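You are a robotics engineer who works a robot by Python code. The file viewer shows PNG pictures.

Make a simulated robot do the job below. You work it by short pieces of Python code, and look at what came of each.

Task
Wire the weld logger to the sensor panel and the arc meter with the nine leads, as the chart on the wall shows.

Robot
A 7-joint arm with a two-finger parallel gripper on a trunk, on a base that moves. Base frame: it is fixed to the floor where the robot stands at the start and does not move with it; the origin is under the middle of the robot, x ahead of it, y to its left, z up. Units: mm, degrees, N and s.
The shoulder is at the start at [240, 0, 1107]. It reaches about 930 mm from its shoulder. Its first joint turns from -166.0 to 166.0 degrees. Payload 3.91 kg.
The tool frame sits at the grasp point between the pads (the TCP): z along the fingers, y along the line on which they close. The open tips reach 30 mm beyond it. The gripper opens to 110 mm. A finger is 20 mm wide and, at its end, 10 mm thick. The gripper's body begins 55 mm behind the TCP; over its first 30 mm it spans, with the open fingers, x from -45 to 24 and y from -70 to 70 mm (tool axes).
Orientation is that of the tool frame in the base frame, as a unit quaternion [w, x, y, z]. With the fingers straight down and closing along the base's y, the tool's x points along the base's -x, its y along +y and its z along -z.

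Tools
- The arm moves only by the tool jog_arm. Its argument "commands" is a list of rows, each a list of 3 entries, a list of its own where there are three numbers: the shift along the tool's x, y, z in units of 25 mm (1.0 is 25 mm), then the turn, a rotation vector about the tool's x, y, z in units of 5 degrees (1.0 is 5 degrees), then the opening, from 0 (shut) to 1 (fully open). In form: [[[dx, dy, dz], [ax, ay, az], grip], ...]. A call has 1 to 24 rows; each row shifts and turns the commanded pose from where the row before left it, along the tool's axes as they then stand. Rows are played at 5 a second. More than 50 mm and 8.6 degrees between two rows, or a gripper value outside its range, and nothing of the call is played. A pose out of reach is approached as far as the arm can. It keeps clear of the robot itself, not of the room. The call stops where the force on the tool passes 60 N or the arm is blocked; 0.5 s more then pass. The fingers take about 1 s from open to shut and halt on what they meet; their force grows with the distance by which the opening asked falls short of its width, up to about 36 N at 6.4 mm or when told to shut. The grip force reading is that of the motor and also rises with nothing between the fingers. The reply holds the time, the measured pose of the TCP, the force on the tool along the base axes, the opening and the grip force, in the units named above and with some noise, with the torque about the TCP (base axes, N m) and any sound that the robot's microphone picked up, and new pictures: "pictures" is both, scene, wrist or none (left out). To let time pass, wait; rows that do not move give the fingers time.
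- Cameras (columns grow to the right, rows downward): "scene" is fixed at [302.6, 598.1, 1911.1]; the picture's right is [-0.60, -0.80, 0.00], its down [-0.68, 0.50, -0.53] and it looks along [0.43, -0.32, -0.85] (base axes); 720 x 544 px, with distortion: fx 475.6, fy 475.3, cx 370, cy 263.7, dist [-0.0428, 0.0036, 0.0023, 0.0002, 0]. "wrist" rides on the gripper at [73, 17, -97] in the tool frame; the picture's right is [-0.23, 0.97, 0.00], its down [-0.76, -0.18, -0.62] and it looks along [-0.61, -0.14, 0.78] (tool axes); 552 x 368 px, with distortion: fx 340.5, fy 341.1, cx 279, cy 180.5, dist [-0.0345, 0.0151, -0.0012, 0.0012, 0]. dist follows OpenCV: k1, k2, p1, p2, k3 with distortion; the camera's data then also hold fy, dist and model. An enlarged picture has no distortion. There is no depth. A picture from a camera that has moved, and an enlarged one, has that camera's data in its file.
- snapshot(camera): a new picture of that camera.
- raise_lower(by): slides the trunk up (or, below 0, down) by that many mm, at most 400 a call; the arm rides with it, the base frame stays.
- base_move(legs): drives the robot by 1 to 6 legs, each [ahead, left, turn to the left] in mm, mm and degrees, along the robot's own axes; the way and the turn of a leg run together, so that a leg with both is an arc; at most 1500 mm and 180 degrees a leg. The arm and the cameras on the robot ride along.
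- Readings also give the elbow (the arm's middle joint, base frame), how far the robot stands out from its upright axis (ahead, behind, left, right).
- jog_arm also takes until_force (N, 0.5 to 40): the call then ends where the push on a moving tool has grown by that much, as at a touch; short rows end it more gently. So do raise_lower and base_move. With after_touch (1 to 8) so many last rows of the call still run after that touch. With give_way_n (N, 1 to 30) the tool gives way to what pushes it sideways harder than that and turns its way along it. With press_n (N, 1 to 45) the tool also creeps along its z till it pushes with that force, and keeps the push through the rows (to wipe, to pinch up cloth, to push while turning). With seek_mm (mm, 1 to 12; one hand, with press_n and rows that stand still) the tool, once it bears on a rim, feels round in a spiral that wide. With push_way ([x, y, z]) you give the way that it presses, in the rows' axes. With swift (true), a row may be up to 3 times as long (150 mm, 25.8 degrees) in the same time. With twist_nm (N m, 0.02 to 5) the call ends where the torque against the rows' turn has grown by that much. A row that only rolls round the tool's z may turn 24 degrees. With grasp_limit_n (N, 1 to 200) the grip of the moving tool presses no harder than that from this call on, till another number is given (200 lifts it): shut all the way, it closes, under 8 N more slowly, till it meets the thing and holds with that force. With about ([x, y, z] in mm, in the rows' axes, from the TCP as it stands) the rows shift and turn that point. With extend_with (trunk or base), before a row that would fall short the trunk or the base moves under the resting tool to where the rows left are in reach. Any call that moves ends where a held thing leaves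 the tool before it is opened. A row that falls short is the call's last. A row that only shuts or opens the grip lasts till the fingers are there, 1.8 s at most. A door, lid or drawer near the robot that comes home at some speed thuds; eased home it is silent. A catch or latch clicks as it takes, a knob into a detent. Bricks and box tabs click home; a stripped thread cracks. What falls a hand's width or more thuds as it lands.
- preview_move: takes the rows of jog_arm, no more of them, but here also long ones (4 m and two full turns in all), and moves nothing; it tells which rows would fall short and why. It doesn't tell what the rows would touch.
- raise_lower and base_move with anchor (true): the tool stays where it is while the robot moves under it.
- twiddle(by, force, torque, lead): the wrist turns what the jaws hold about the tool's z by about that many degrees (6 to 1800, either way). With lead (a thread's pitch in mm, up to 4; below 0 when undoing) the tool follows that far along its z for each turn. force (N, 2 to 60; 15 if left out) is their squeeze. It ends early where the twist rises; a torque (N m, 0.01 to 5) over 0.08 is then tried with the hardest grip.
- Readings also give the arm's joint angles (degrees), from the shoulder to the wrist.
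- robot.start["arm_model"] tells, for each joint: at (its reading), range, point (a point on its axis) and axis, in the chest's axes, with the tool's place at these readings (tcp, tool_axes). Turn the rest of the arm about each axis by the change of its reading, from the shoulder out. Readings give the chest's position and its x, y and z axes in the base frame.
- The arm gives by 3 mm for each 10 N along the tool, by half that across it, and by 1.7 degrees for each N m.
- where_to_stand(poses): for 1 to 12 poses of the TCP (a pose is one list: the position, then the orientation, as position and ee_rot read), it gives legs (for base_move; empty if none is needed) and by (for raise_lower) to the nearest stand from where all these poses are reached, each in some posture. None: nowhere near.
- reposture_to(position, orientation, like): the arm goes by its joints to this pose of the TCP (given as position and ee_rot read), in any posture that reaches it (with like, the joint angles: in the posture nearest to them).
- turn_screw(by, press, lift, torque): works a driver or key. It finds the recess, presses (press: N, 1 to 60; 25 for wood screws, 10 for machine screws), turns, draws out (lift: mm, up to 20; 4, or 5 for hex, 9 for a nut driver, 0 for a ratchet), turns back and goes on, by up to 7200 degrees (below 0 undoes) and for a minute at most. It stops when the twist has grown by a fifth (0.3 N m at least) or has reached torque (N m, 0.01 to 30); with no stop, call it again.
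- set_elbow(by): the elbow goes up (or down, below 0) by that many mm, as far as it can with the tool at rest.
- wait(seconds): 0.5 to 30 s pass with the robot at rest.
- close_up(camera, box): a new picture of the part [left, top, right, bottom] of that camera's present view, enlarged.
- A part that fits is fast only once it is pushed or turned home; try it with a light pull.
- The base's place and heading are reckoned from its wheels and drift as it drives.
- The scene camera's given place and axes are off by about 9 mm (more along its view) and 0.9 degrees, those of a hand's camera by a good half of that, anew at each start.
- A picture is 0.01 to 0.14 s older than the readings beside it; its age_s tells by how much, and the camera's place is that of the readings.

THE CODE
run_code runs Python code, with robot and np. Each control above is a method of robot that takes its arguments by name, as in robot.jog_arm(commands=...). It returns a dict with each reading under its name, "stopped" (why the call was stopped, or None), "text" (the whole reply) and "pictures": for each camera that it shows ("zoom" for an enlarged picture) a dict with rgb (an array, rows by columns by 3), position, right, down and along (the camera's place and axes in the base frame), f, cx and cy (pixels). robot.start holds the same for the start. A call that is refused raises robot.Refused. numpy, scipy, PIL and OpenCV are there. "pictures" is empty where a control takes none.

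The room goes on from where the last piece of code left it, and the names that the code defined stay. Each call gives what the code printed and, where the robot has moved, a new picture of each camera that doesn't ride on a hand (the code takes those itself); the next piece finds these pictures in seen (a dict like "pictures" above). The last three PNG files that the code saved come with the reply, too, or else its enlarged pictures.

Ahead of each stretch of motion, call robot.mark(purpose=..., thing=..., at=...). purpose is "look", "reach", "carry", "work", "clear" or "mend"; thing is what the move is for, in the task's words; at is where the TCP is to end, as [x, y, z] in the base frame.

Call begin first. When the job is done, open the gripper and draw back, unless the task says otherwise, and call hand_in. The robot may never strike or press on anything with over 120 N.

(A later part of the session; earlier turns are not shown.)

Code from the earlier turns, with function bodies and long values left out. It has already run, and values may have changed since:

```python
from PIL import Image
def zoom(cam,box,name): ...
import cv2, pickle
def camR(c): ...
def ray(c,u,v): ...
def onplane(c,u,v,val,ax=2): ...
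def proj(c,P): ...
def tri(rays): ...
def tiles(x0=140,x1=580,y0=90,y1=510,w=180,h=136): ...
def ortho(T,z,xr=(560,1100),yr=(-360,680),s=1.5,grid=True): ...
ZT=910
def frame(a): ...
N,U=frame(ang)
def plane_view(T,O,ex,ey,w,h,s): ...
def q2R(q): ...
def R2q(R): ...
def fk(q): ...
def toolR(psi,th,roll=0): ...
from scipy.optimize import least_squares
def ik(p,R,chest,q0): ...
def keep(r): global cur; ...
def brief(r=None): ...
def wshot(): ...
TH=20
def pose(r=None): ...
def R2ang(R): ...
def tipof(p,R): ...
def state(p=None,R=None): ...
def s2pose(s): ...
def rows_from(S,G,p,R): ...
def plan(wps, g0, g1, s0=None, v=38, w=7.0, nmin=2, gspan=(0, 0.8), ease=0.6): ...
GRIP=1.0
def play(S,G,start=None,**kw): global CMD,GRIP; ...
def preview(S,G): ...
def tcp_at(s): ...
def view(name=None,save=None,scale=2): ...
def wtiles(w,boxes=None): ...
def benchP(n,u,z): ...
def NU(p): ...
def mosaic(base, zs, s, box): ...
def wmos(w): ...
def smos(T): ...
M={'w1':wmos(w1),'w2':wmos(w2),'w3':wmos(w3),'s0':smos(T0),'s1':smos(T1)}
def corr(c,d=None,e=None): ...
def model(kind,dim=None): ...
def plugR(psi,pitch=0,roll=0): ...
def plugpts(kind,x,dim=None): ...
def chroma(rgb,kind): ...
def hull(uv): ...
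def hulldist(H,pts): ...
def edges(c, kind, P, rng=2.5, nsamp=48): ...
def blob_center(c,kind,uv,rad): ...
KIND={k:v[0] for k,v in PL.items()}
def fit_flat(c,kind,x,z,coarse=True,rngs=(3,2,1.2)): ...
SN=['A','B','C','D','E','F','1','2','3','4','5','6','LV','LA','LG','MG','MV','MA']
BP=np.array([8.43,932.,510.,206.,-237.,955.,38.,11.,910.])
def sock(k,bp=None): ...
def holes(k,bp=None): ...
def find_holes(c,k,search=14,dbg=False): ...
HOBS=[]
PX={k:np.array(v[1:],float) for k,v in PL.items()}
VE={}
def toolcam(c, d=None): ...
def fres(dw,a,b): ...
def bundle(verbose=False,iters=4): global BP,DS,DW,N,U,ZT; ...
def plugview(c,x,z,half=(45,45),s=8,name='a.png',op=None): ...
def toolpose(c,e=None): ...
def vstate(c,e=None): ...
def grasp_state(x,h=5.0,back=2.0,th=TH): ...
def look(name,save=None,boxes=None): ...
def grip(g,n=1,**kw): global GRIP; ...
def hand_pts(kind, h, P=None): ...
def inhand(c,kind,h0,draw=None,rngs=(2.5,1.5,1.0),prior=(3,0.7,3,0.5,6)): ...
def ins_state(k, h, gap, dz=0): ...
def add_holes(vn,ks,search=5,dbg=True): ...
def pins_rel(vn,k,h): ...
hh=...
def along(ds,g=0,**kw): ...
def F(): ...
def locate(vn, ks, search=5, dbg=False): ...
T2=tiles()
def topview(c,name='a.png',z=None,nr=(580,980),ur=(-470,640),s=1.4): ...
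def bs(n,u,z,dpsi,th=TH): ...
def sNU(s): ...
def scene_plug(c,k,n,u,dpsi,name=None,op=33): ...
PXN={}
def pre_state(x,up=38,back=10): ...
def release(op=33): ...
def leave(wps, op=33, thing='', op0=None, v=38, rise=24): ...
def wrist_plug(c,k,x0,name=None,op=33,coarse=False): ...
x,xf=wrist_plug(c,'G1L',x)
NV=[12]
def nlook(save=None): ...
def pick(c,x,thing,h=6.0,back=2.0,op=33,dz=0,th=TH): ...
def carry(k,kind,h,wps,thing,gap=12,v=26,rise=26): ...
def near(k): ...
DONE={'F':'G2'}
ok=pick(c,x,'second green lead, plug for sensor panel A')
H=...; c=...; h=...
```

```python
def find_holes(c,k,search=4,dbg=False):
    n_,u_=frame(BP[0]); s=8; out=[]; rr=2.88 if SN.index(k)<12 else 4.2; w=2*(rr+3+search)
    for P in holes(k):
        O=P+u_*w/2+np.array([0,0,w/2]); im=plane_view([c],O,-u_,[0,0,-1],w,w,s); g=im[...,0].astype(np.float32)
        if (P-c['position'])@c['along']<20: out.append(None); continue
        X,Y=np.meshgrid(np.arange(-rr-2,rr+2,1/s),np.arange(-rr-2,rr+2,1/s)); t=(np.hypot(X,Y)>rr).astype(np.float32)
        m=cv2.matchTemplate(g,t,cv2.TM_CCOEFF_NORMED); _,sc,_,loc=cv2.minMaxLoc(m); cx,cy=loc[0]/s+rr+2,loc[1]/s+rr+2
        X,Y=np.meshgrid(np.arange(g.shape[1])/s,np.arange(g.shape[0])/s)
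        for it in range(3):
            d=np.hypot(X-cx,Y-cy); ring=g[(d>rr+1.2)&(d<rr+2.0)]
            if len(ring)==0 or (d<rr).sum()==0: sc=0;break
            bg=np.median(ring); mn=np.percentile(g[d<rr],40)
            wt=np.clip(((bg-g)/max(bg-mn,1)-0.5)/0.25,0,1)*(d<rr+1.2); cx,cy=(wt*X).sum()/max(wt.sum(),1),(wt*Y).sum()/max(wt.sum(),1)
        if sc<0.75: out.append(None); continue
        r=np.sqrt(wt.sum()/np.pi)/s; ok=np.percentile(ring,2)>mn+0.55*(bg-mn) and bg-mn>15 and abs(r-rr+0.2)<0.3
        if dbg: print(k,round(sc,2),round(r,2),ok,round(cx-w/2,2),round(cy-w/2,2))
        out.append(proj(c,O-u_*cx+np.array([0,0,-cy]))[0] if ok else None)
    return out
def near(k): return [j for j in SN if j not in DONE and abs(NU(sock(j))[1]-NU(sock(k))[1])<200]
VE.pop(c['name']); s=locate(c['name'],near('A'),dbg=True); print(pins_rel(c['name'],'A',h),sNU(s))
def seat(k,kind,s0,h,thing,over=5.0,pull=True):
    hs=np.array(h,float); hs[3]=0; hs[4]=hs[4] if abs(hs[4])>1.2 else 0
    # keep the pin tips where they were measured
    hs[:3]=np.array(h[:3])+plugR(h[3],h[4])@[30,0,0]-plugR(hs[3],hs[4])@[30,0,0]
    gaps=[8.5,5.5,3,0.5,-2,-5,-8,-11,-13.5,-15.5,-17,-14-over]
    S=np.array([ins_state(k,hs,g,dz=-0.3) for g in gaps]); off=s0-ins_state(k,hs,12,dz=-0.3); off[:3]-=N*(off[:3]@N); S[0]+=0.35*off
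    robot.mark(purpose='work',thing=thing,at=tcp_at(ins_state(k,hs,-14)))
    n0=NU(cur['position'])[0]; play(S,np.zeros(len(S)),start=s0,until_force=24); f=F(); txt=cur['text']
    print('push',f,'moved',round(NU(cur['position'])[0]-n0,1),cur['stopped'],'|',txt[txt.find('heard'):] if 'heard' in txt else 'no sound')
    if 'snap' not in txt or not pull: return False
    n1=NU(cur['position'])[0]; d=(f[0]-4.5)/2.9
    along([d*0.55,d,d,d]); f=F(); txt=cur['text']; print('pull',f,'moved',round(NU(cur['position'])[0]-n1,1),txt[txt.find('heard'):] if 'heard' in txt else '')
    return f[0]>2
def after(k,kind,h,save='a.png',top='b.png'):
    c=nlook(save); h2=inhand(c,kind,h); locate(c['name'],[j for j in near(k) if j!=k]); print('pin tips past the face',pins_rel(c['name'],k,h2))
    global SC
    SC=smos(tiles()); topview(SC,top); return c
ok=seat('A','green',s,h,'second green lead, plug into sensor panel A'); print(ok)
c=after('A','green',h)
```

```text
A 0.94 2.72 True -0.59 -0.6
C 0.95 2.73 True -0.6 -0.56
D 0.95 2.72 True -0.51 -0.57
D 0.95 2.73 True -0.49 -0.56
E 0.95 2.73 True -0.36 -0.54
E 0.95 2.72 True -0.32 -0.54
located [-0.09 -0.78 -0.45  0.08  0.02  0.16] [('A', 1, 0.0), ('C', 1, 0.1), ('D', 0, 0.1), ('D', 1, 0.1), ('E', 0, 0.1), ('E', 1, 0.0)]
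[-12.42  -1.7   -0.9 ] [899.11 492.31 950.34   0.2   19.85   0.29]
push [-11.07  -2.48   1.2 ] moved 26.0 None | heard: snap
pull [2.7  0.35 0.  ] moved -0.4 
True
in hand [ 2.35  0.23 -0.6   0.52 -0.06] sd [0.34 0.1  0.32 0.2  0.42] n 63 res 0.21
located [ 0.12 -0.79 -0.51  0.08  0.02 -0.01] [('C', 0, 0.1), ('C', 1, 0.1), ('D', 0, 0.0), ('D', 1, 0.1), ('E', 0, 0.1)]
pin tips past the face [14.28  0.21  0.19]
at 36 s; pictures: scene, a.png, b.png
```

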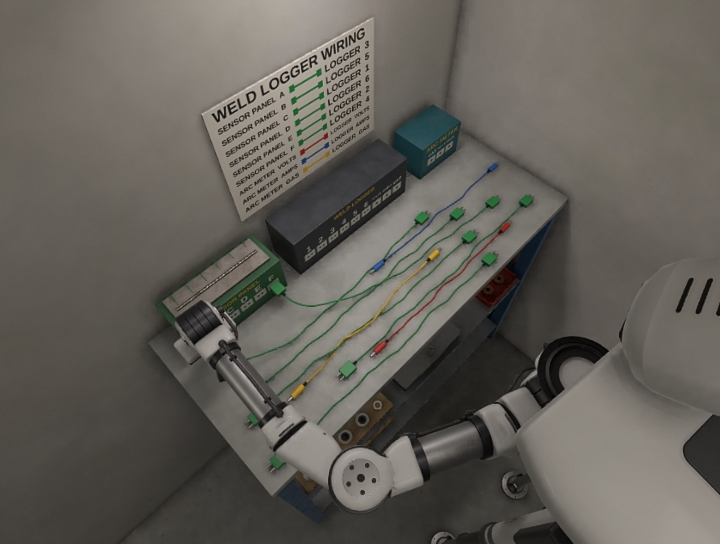

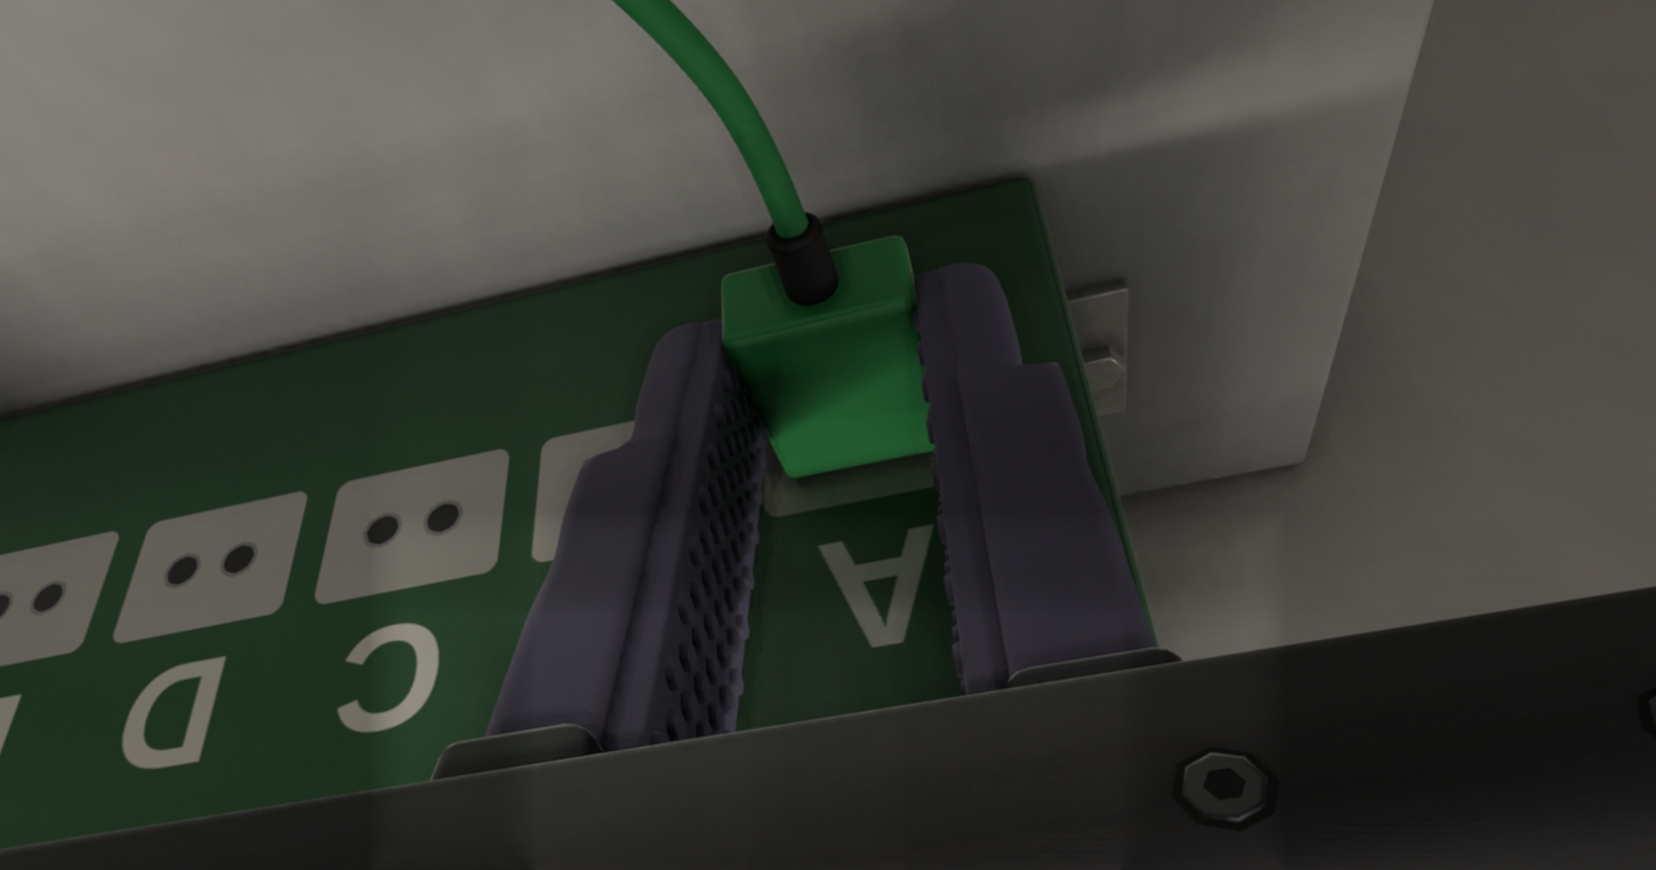

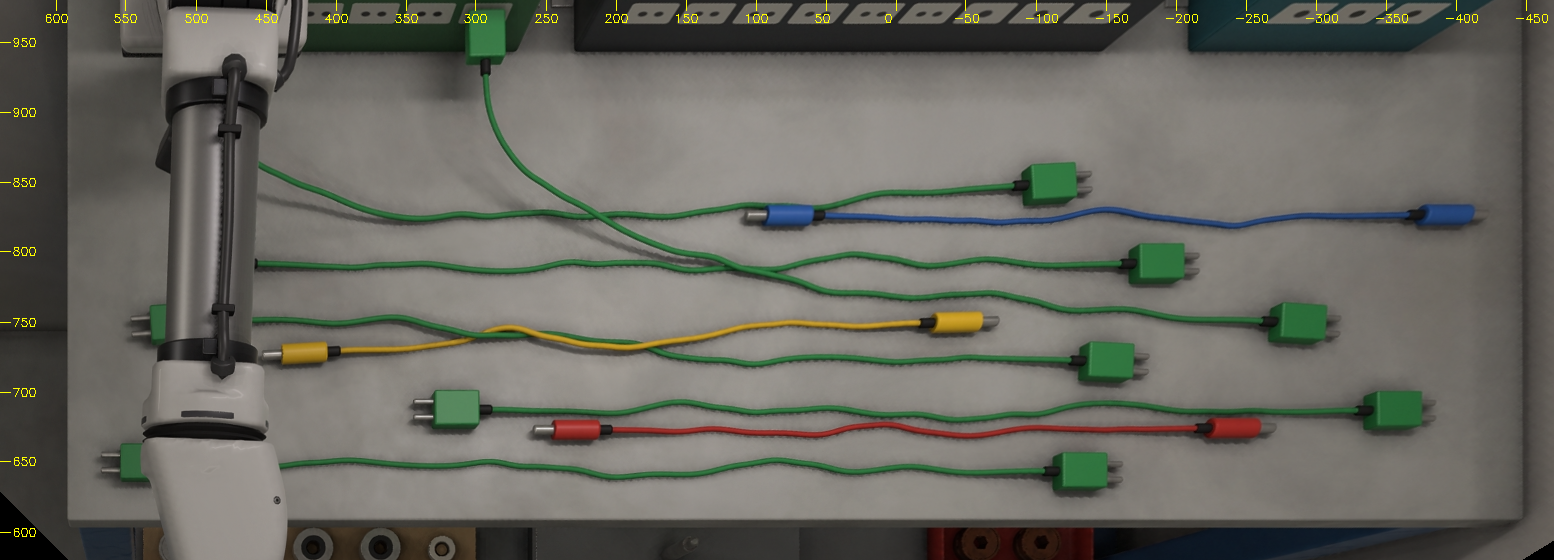

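```python
DONE['A']='G1'
x=PX['G3L'].copy(); print(NU([x[0],x[1],0]),x[2]-BP[0])
leave([bs(840,482,985,52),pre_state(x)],thing='third green lead, plug for sensor panel B',v=30); brief()
c=nlook('a.png'); x,xf=wrist_plug(c,'G3L',x,name='b.png',coarse=True)
```

```text
[791.08 482.32   0.  ] 90.08053442754849
[[924.0, 495.0, 959.0, -0.0], [922.0, 495.0, 975.0, -0.0], [911.0, 494.0, 979.0, 3.0], [899.0, 493.0, 982.0, 10.0], [888.0, 491.0, 983.0, 17.0], [878.0, 489.0, 984.0, 24.0], [868.0, 487.0, 984.0, 31.0], [859.0, 486.0, 985.0, 38.0], [849.0, 484.0, 985.0, 45.0], [839.0, 482.0, 985.0, 52.0], [830.0, 480.0, 983.0, 59.0], [821.0, 478.0, 977.0, 66.0], [812.0, 476.0, 969.0, 73.0], [803.0, 473.0, 959.0, 80.0], [794.0, 471.0, 948.0, 87.0], [791.0, 470.0, 944.0, 90.0]]
{'t': 40.8, 'stopped': None, 'position': [703.9, 586.0, 970.3], 'contact_force': [-0.5, 0.1, -0.1], 'torque': [-0.02, 0.01, -0.02], 'opening': 32.6, 'grasp_force': 0.2, 'joint angles': [-88.5, 101.8, 91.7, 100.0, -82.6, -93.2, -110.9], 'elbow': [354.5, 552.0, 1178.5]}
G3L flat [791.95 482.35] 89.9 44 0.17 | free [792.17 483.77   4.95] 90.21657138290873 [ 0.33 -0.37]
at 41 s; pictures: scene, a.png, b.png
```

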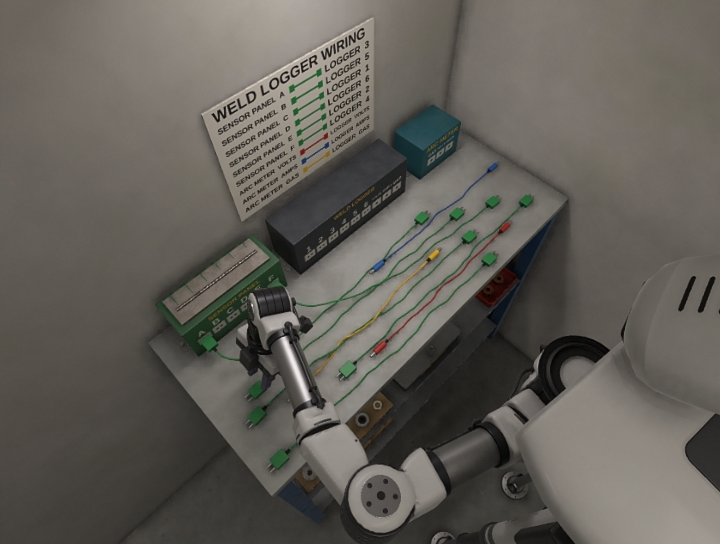

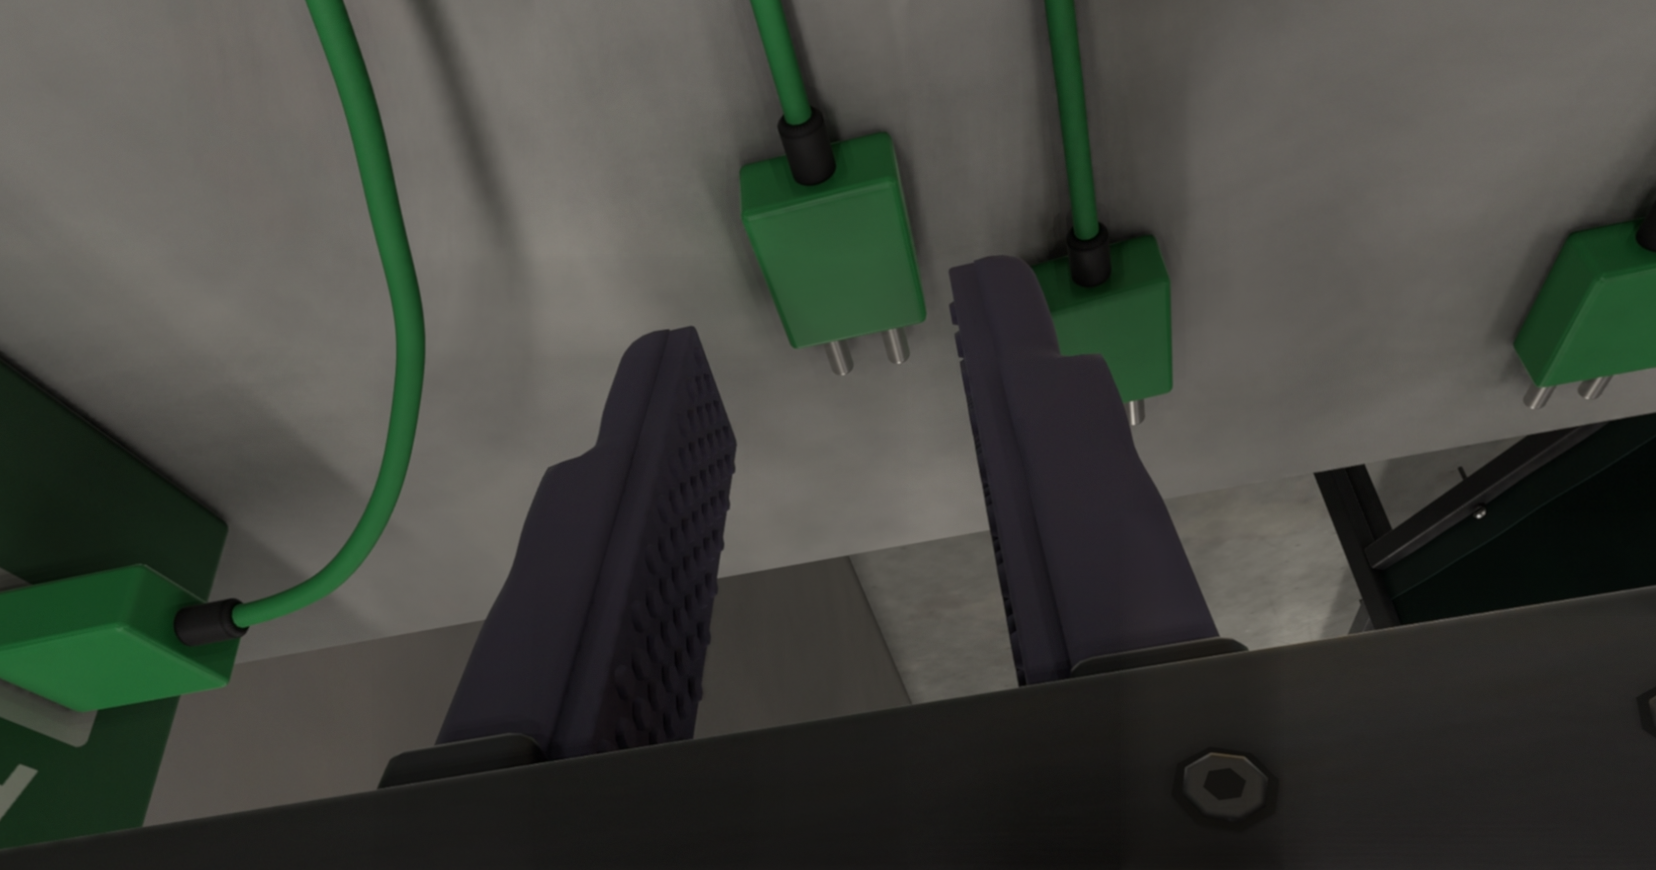

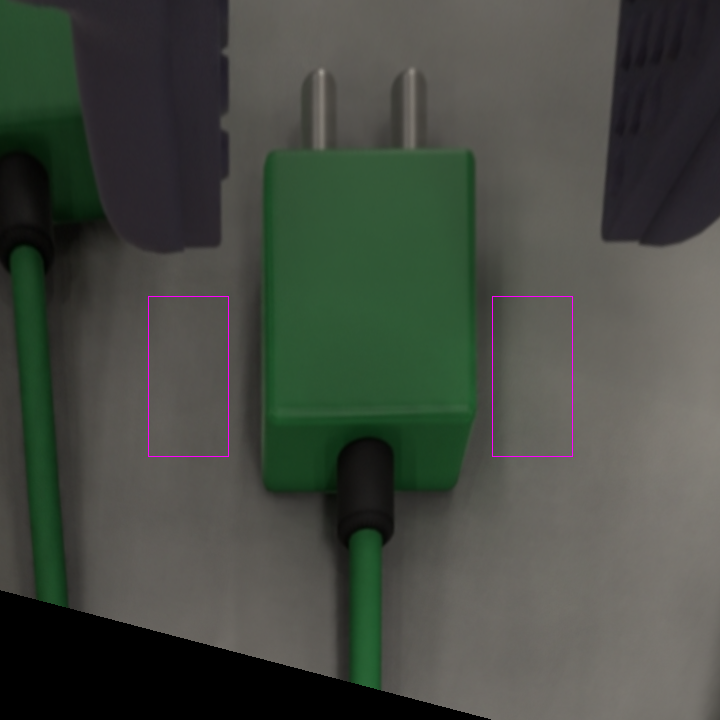

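```python
def fetch(c,x,kind,k,wps,name,h=5.5,back=2.0,op=33,v=26,rise=26,dz=0):
    global H,hh,ss
    if not pick(c,x,name,h=h,back=back,op=op,dz=dz): return None
    c=nlook(); H=inhand(c,kind,[back,0.2,6.5-h-1,0,0])
    exp=23.7 if kind=='green' else 13
    if abs(cur['opening']-exp)>1.6: print('odd grip'); Image.fromarray(c['rgb']).save('a.png'); return None
    carry(k,kind,[H[0],0.3,H[2],0,H[4] if abs(H[4])>1.5 else 0],wps,name,v=v,rise=rise)
    return check(k,kind)
def check(k,kind):
    global hh,ss
    c=nlook('a.png'); hh=inhand(c,kind,H); ss=locate(c['name'],near(k)); print('pins',pins_rel(c['name'],k,hh),sNU(ss)); return c
uB=NU(sock('B'))[1]
c=fetch(c,x,'green','B',[bs(845,468,980,42),bs(892,uB,968,4)],'third green lead, plug to sensor panel B')
```

```text
down [ 0.18 -0.13 -0.7 ] None
opening 23.7 [-0.29  0.66 -0.3 ]
in hand [ 2.92  0.24  0.8   0.26 -0.57] sd [0.33 0.09 0.31 0.16 0.39] n 69 res 0.19
[[792.0, 480.0, 917.0, 90.0], [793.0, 479.0, 942.0, 89.0], [800.0, 478.0, 957.0, 82.0], [808.0, 476.0, 964.0, 75.0], [815.0, 475.0, 970.0, 69.0], [822.0, 473.0, 974.0, 62.0], [830.0, 471.0, 977.0, 55.0], [838.0, 470.0, 979.0, 48.0], [845.0, 468.0, 980.0, 42.0], [853.0, 466.0, 980.0, 35.0], [861.0, 464.0, 979.0, 28.0], [869.0, 462.0, 977.0, 21.0], [877.0, 460.0, 975.0, 15.0], [886.0, 458.0, 971.0, 8.0], [896.0, 456.0, 959.0, 2.0], [899.0, 456.0, 949.0, 0.0]]
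{'t': 46.5, 'stopped': None, 'position': [798.3, 599.3, 976.7], 'contact_force': [-0.5, -0.6, -0.7], 'torque': [-0.03, -0.03, 0.04], 'opening': 23.7, 'grasp_force': 35.4, 'joint angles': [-85.7, 93.1, 83.9, 85.9, -89.1, -76.5, -10.6], 'elbow': [372.4, 555.7, 1130.2]}
in hand [3.41 0.17 0.26 0.61 0.17] sd [0.44 0.12 0.41 0.22 0.51] n 67 res 0.42
located [-0.47 -0.37  0.99 -0.03 -0.01  0.03] [('B', 1, 0.0), ('D', 1, 0.1), ('E', 0, 0.1), ('E', 1, 0.0)]
pins [-12.76  -0.56  -0.36] [897.76 455.55 949.77   0.14  20.19  -0.02]
at 47 s; pictures: scene, a.png
```

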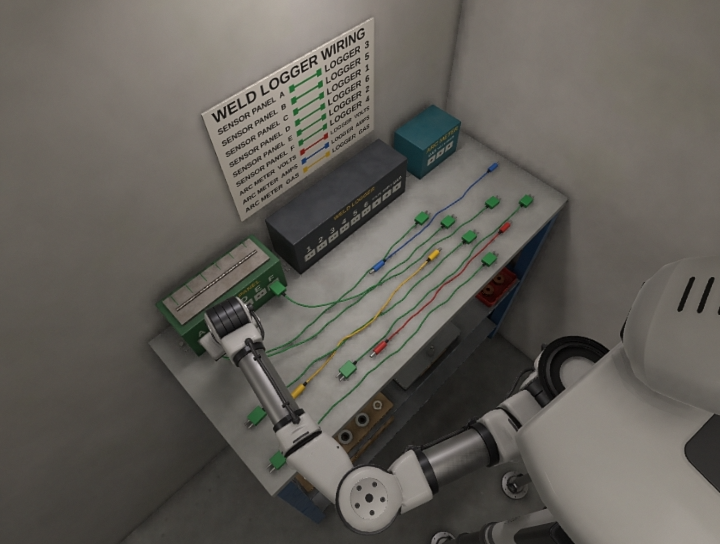

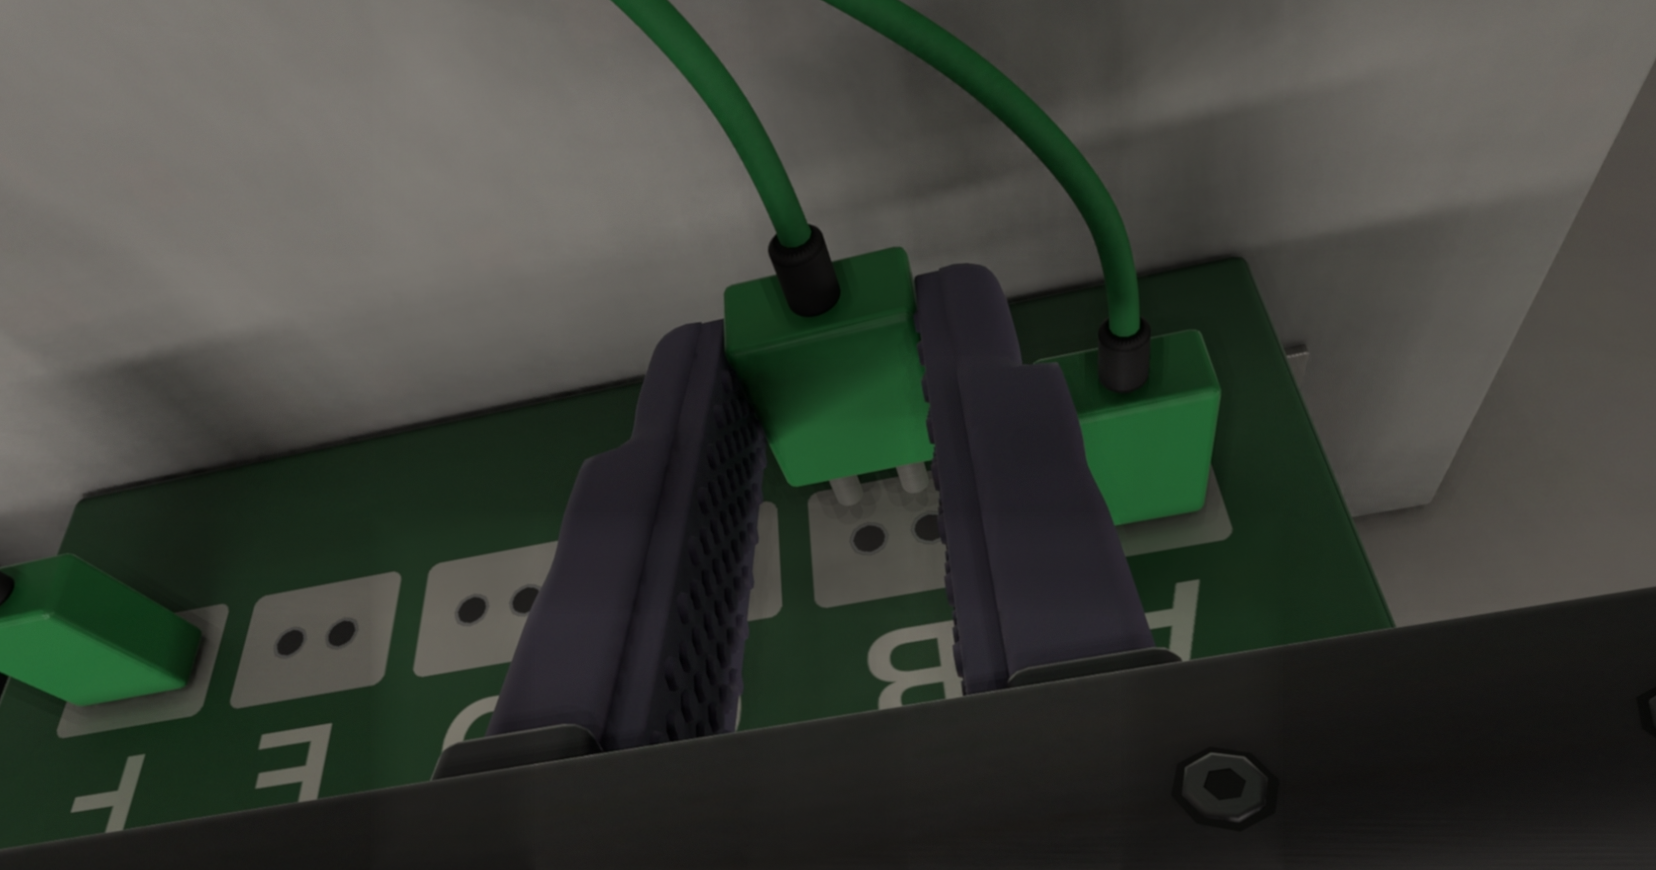

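```python
ok=seat('B','green',ss,hh,'third green lead, plug into sensor panel B',over=5.5); print(ok)
c=after('B','green',hh)
```

```text
push [-13.04  -0.93   1.  ] moved 28.4 None | heard: snap
pull [3.21 0.98 2.1 ] moved -1.5 
True
in hand [ 3.77  0.09 -0.09  0.69  0.39] sd [0.44 0.13 0.41 0.23 0.52] n 69 res 0.37
located [-0.64 -0.4   0.97  0.   -0.   -0.09] [('D', 0, 0.1), ('D', 1, 0.0), ('E', 0, 0.0), ('E', 1, 0.0)]
pin tips past the face [15.36 -0.13 -0.52]
at 50 s; pictures: scene, a.png, b.png
```

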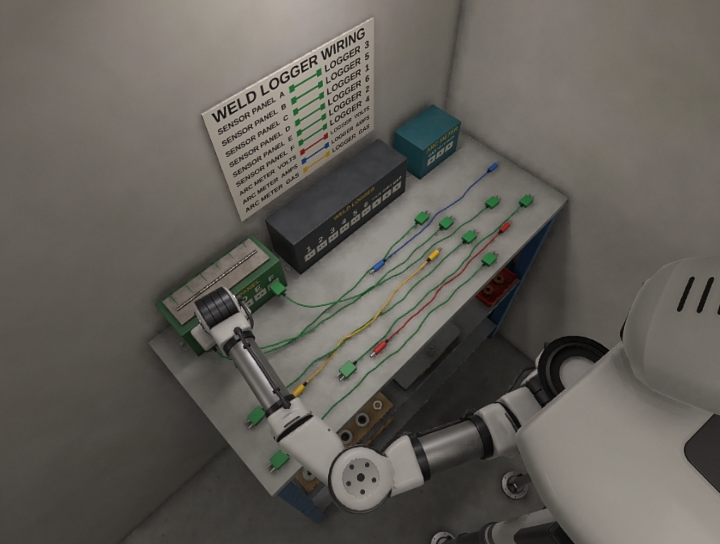

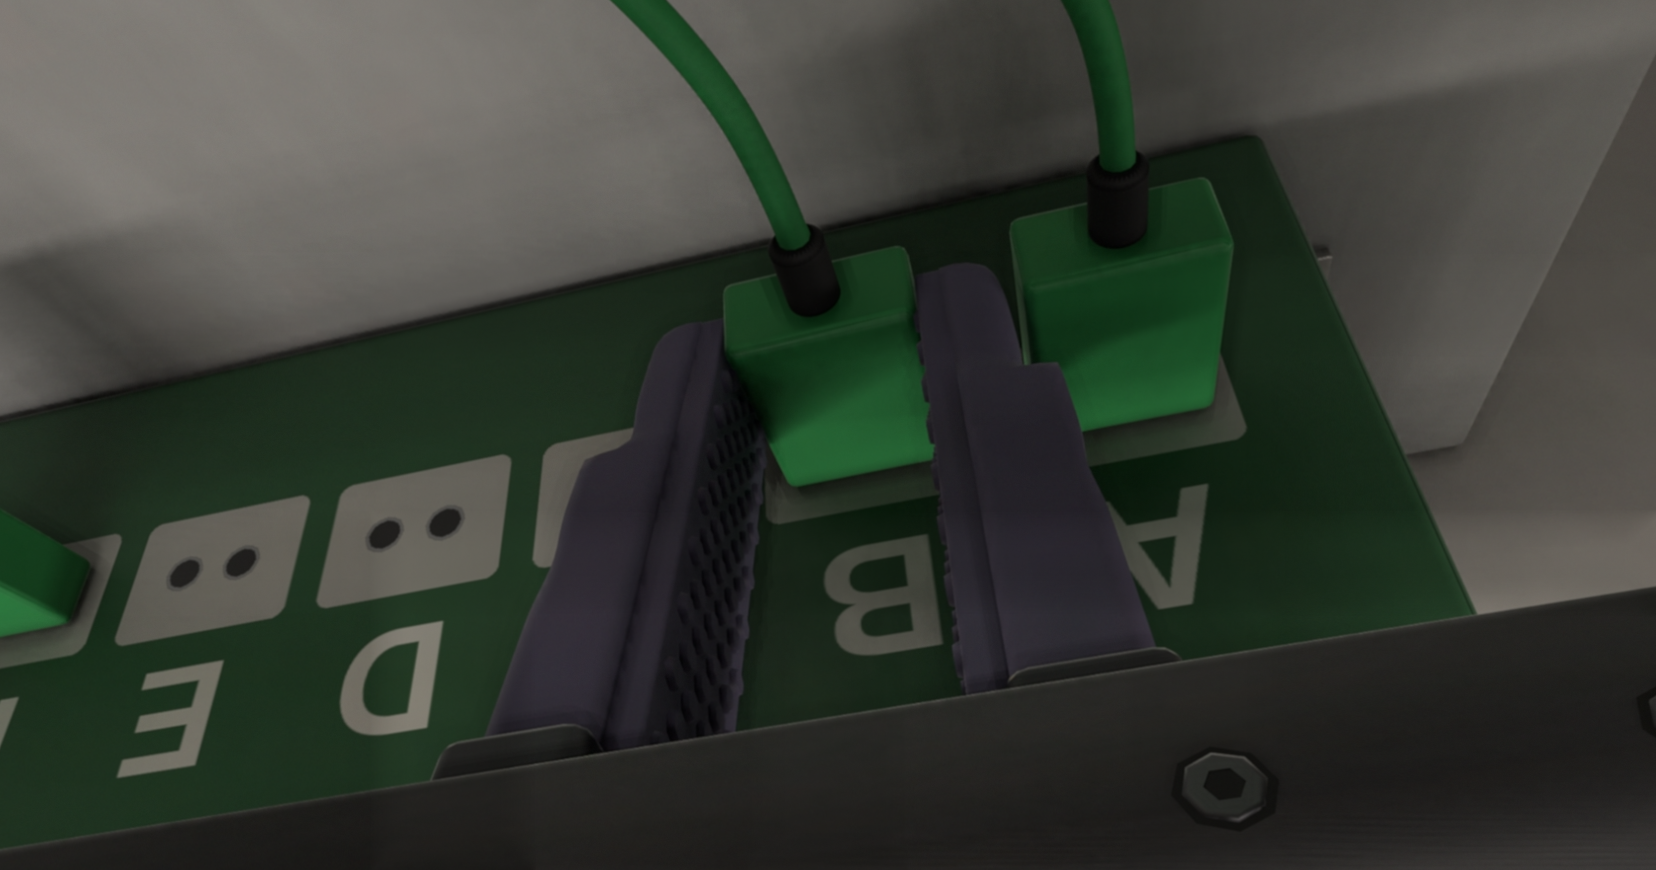

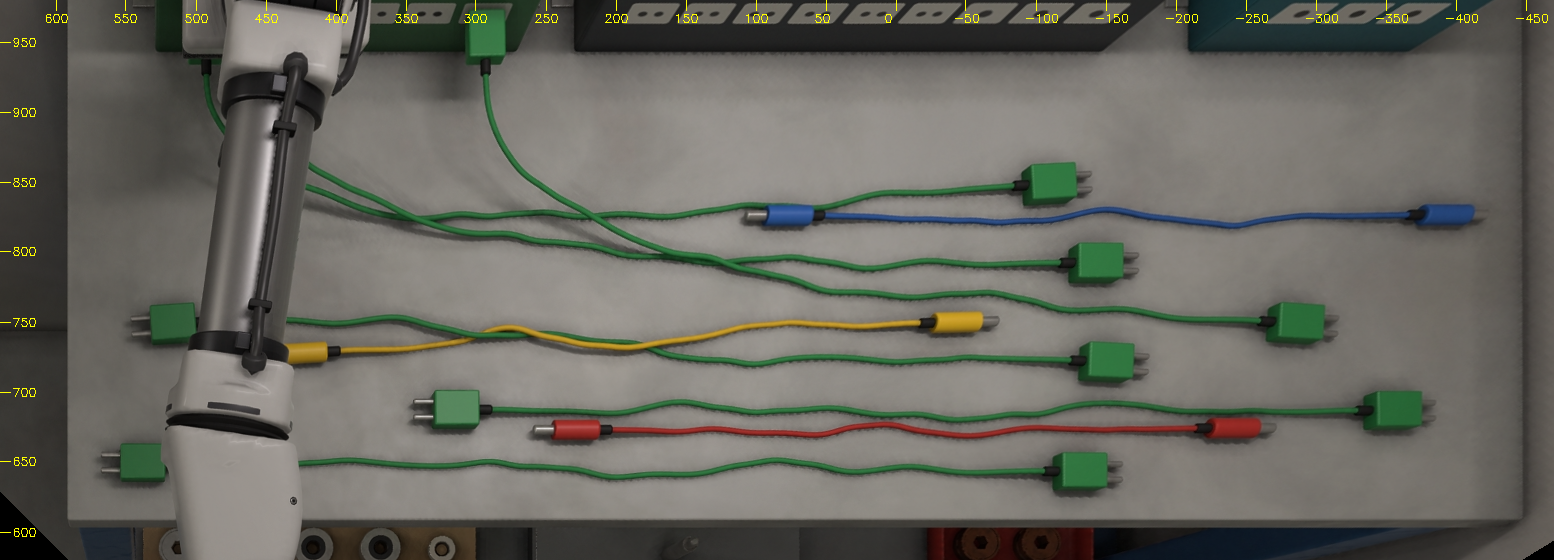

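```python
DONE['B']='G3'
x=scene_plug(SC,'G1R',846,-107,-88,name='c.png')
leave([bs(880,330,1000,-20),bs(852,40,995,-72),pre_state(x)],op0=28.2,thing="A's lead, plug for logger 3",v=42); brief()
c=nlook('a.png'); x,xf=wrist_plug(c,'G1R',x,name='b.png',coarse=True)
```

```text
G1R n,u [ 847.76 -107.44] heading -86.9 45 0.06
[[923.0, 458.0, 957.0, -0.0], [921.0, 458.0, 973.0, -0.0], [909.0, 434.0, 988.0, -4.0], [897.0, 397.0, 995.0, -9.0], [886.0, 359.0, 999.0, -15.0], [878.0, 320.0, 1000.0, -22.0], [873.0, 282.0, 1000.0, -28.0], [868.0, 247.0, 1000.0, -35.0], [865.0, 213.0, 999.0, -42.0], [862.0, 179.0, 999.0, -48.0], [859.0, 145.0, 998.0, -55.0], [857.0, 108.0, 997.0, -61.0], [854.0, 69.0, 996.0, -68.0], [851.0, 29.0, 994.0, -73.0], [849.0, -9.0, 984.0, -78.0], [848.0, -46.0, 969.0, -82.0], [847.0, -81.0, 951.0, -86.0], [847.0, -95.0, 944.0, -87.0]]
{'t': 54.9, 'stopped': None, 'position': [850.9, 58.5, 970.9], 'contact_force': [-0.6, 0.2, -0.2], 'torque': [0.02, -0.02, -0.02], 'opening': 32.9, 'grasp_force': 0.0, 'joint angles': [-39.8, 91.8, 83.2, 96.0, -99.6, -78.1, 21.1], 'elbow': [609.0, 404.3, 1122.1]}
G1R flat [ 847.71 -105.87] -87.5 44 0.19 | free [ 847.5  -107.44    4.71] -87.25683357895561 [ 0.8  -0.71]
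at 55 s; pictures: scene, c.png, a.png, b.png
```

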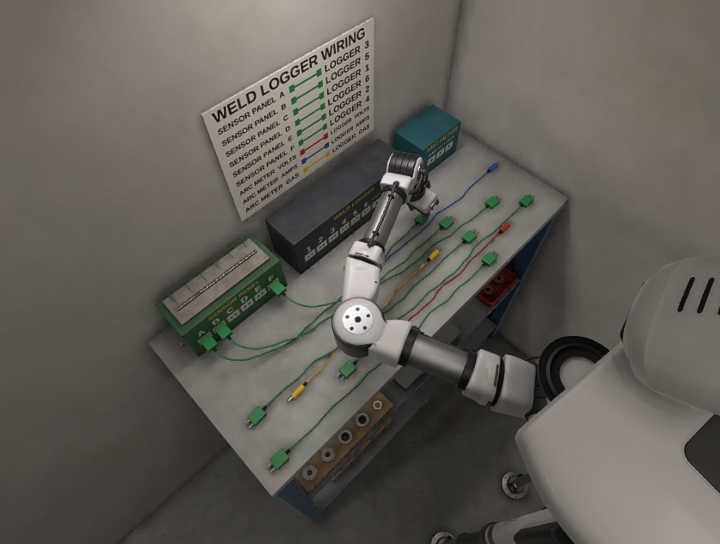

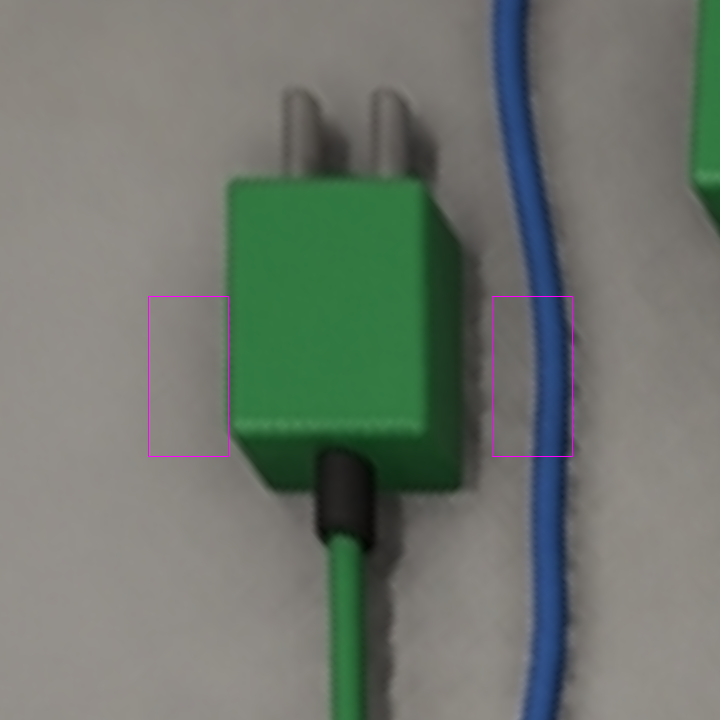

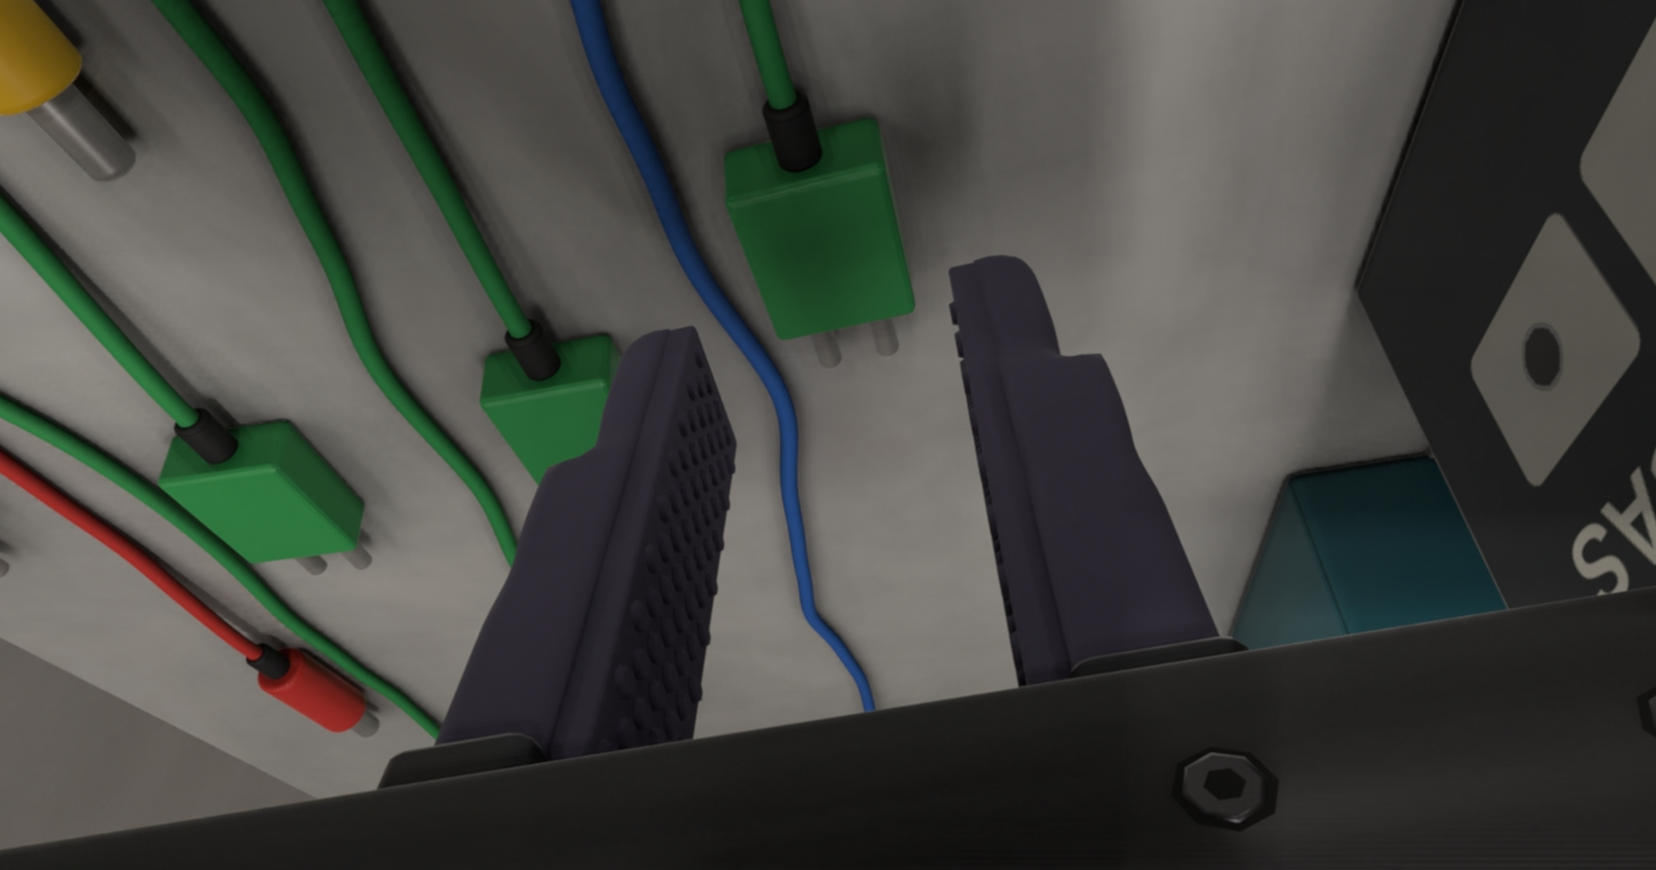

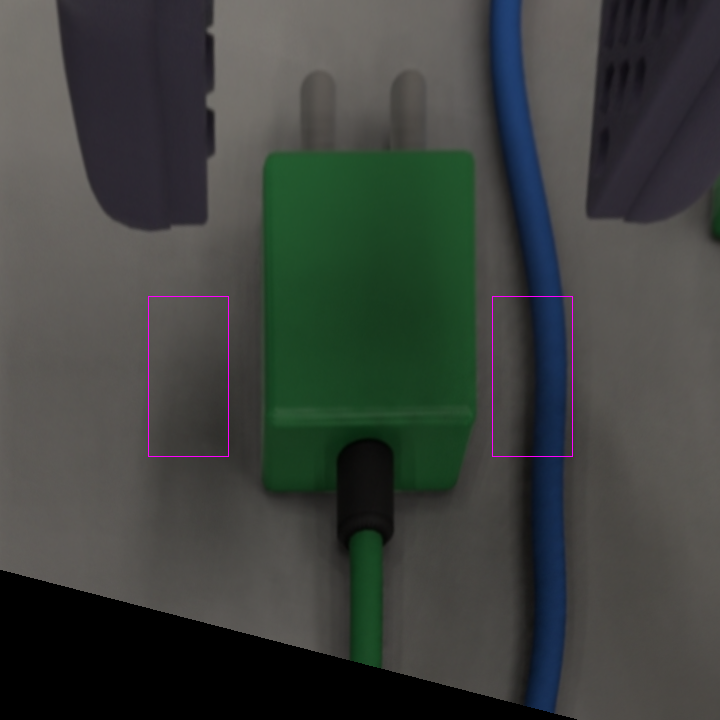

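```python
u3=NU(sock('3'))[1]
c=fetch(c,x,'green','3',[bs(855,-30,990,-50),bs(868,80,1000,-12),bs(890,u3,975,0)],"A's lead, plug to logger 3",h=6.3,op=31,v=32,rise=30)
SC=smos(tiles()); topview(SC,'b.png');
```

```text
down [-0.62 -0.1   0.1 ] None
opening 23.9 [-0.12 -0.69 -0.4 ]
in hand [ 3.29  0.16 -1.15  0.2  -0.66] sd [0.33 0.09 0.31 0.16 0.38] n 71 res 0.16
[[848.0, -103.0, 921.0, -87.0], [848.0, -100.0, 952.0, -86.0], [849.0, -88.0, 967.0, -79.0], [851.0, -75.0, 975.0, -72.0], [852.0, -61.0, 981.0, -65.0], [853.0, -48.0, 986.0, -58.0], [855.0, -33.0, 989.0, -51.0], [856.0, -16.0, 992.0, -44.0], [858.0, 3.0, 995.0, -37.0], [860.0, 23.0, 997.0, -30.0], [863.0, 44.0, 999.0, -24.0], [866.0, 66.0, 1000.0, -17.0], [870.0, 87.0, 999.0, -10.0], [881.0, 107.0, 988.0, -3.0], [895.0, 116.0, 963.0, 0.0], [899.0, 116.0, 951.0, 0.0]]
{'t': 60.7, 'stopped': None, 'position': [854.8, 263.4, 980.6], 'contact_force': [-0.1, -0.4, -0.6], 'torque': [0.01, 0.02, 0.02], 'opening': 23.9, 'grasp_force': 36.4, 'joint angles': [-60.5, 101.6, 88.9, 107.2, -84.2, -76.8, -58.7], 'elbow': [515.5, 489.5, 1182.7]}
in hand [ 3.44  0.13 -1.25 -0.21 -0.04] sd [0.32 0.09 0.3  0.19 0.39] n 71 res 0.27
located [-0.95  0.11  0.08  0.1   0.02  0.04] [('1', 0, 0.1), ('1', 1, 0.1), ('2', 0, 0.2), ('3', 1, 0.1), ('5', 1, 0.2), ('6', 0, 0.2), ('6', 1, 0.1), ('LV', 0, 0.2)]
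pins [-12.15  -0.07   0.93] [898.32 115.99 952.72   0.1   20.12   0.22]
at 61 s; pictures: scene, a.png, b.png
```

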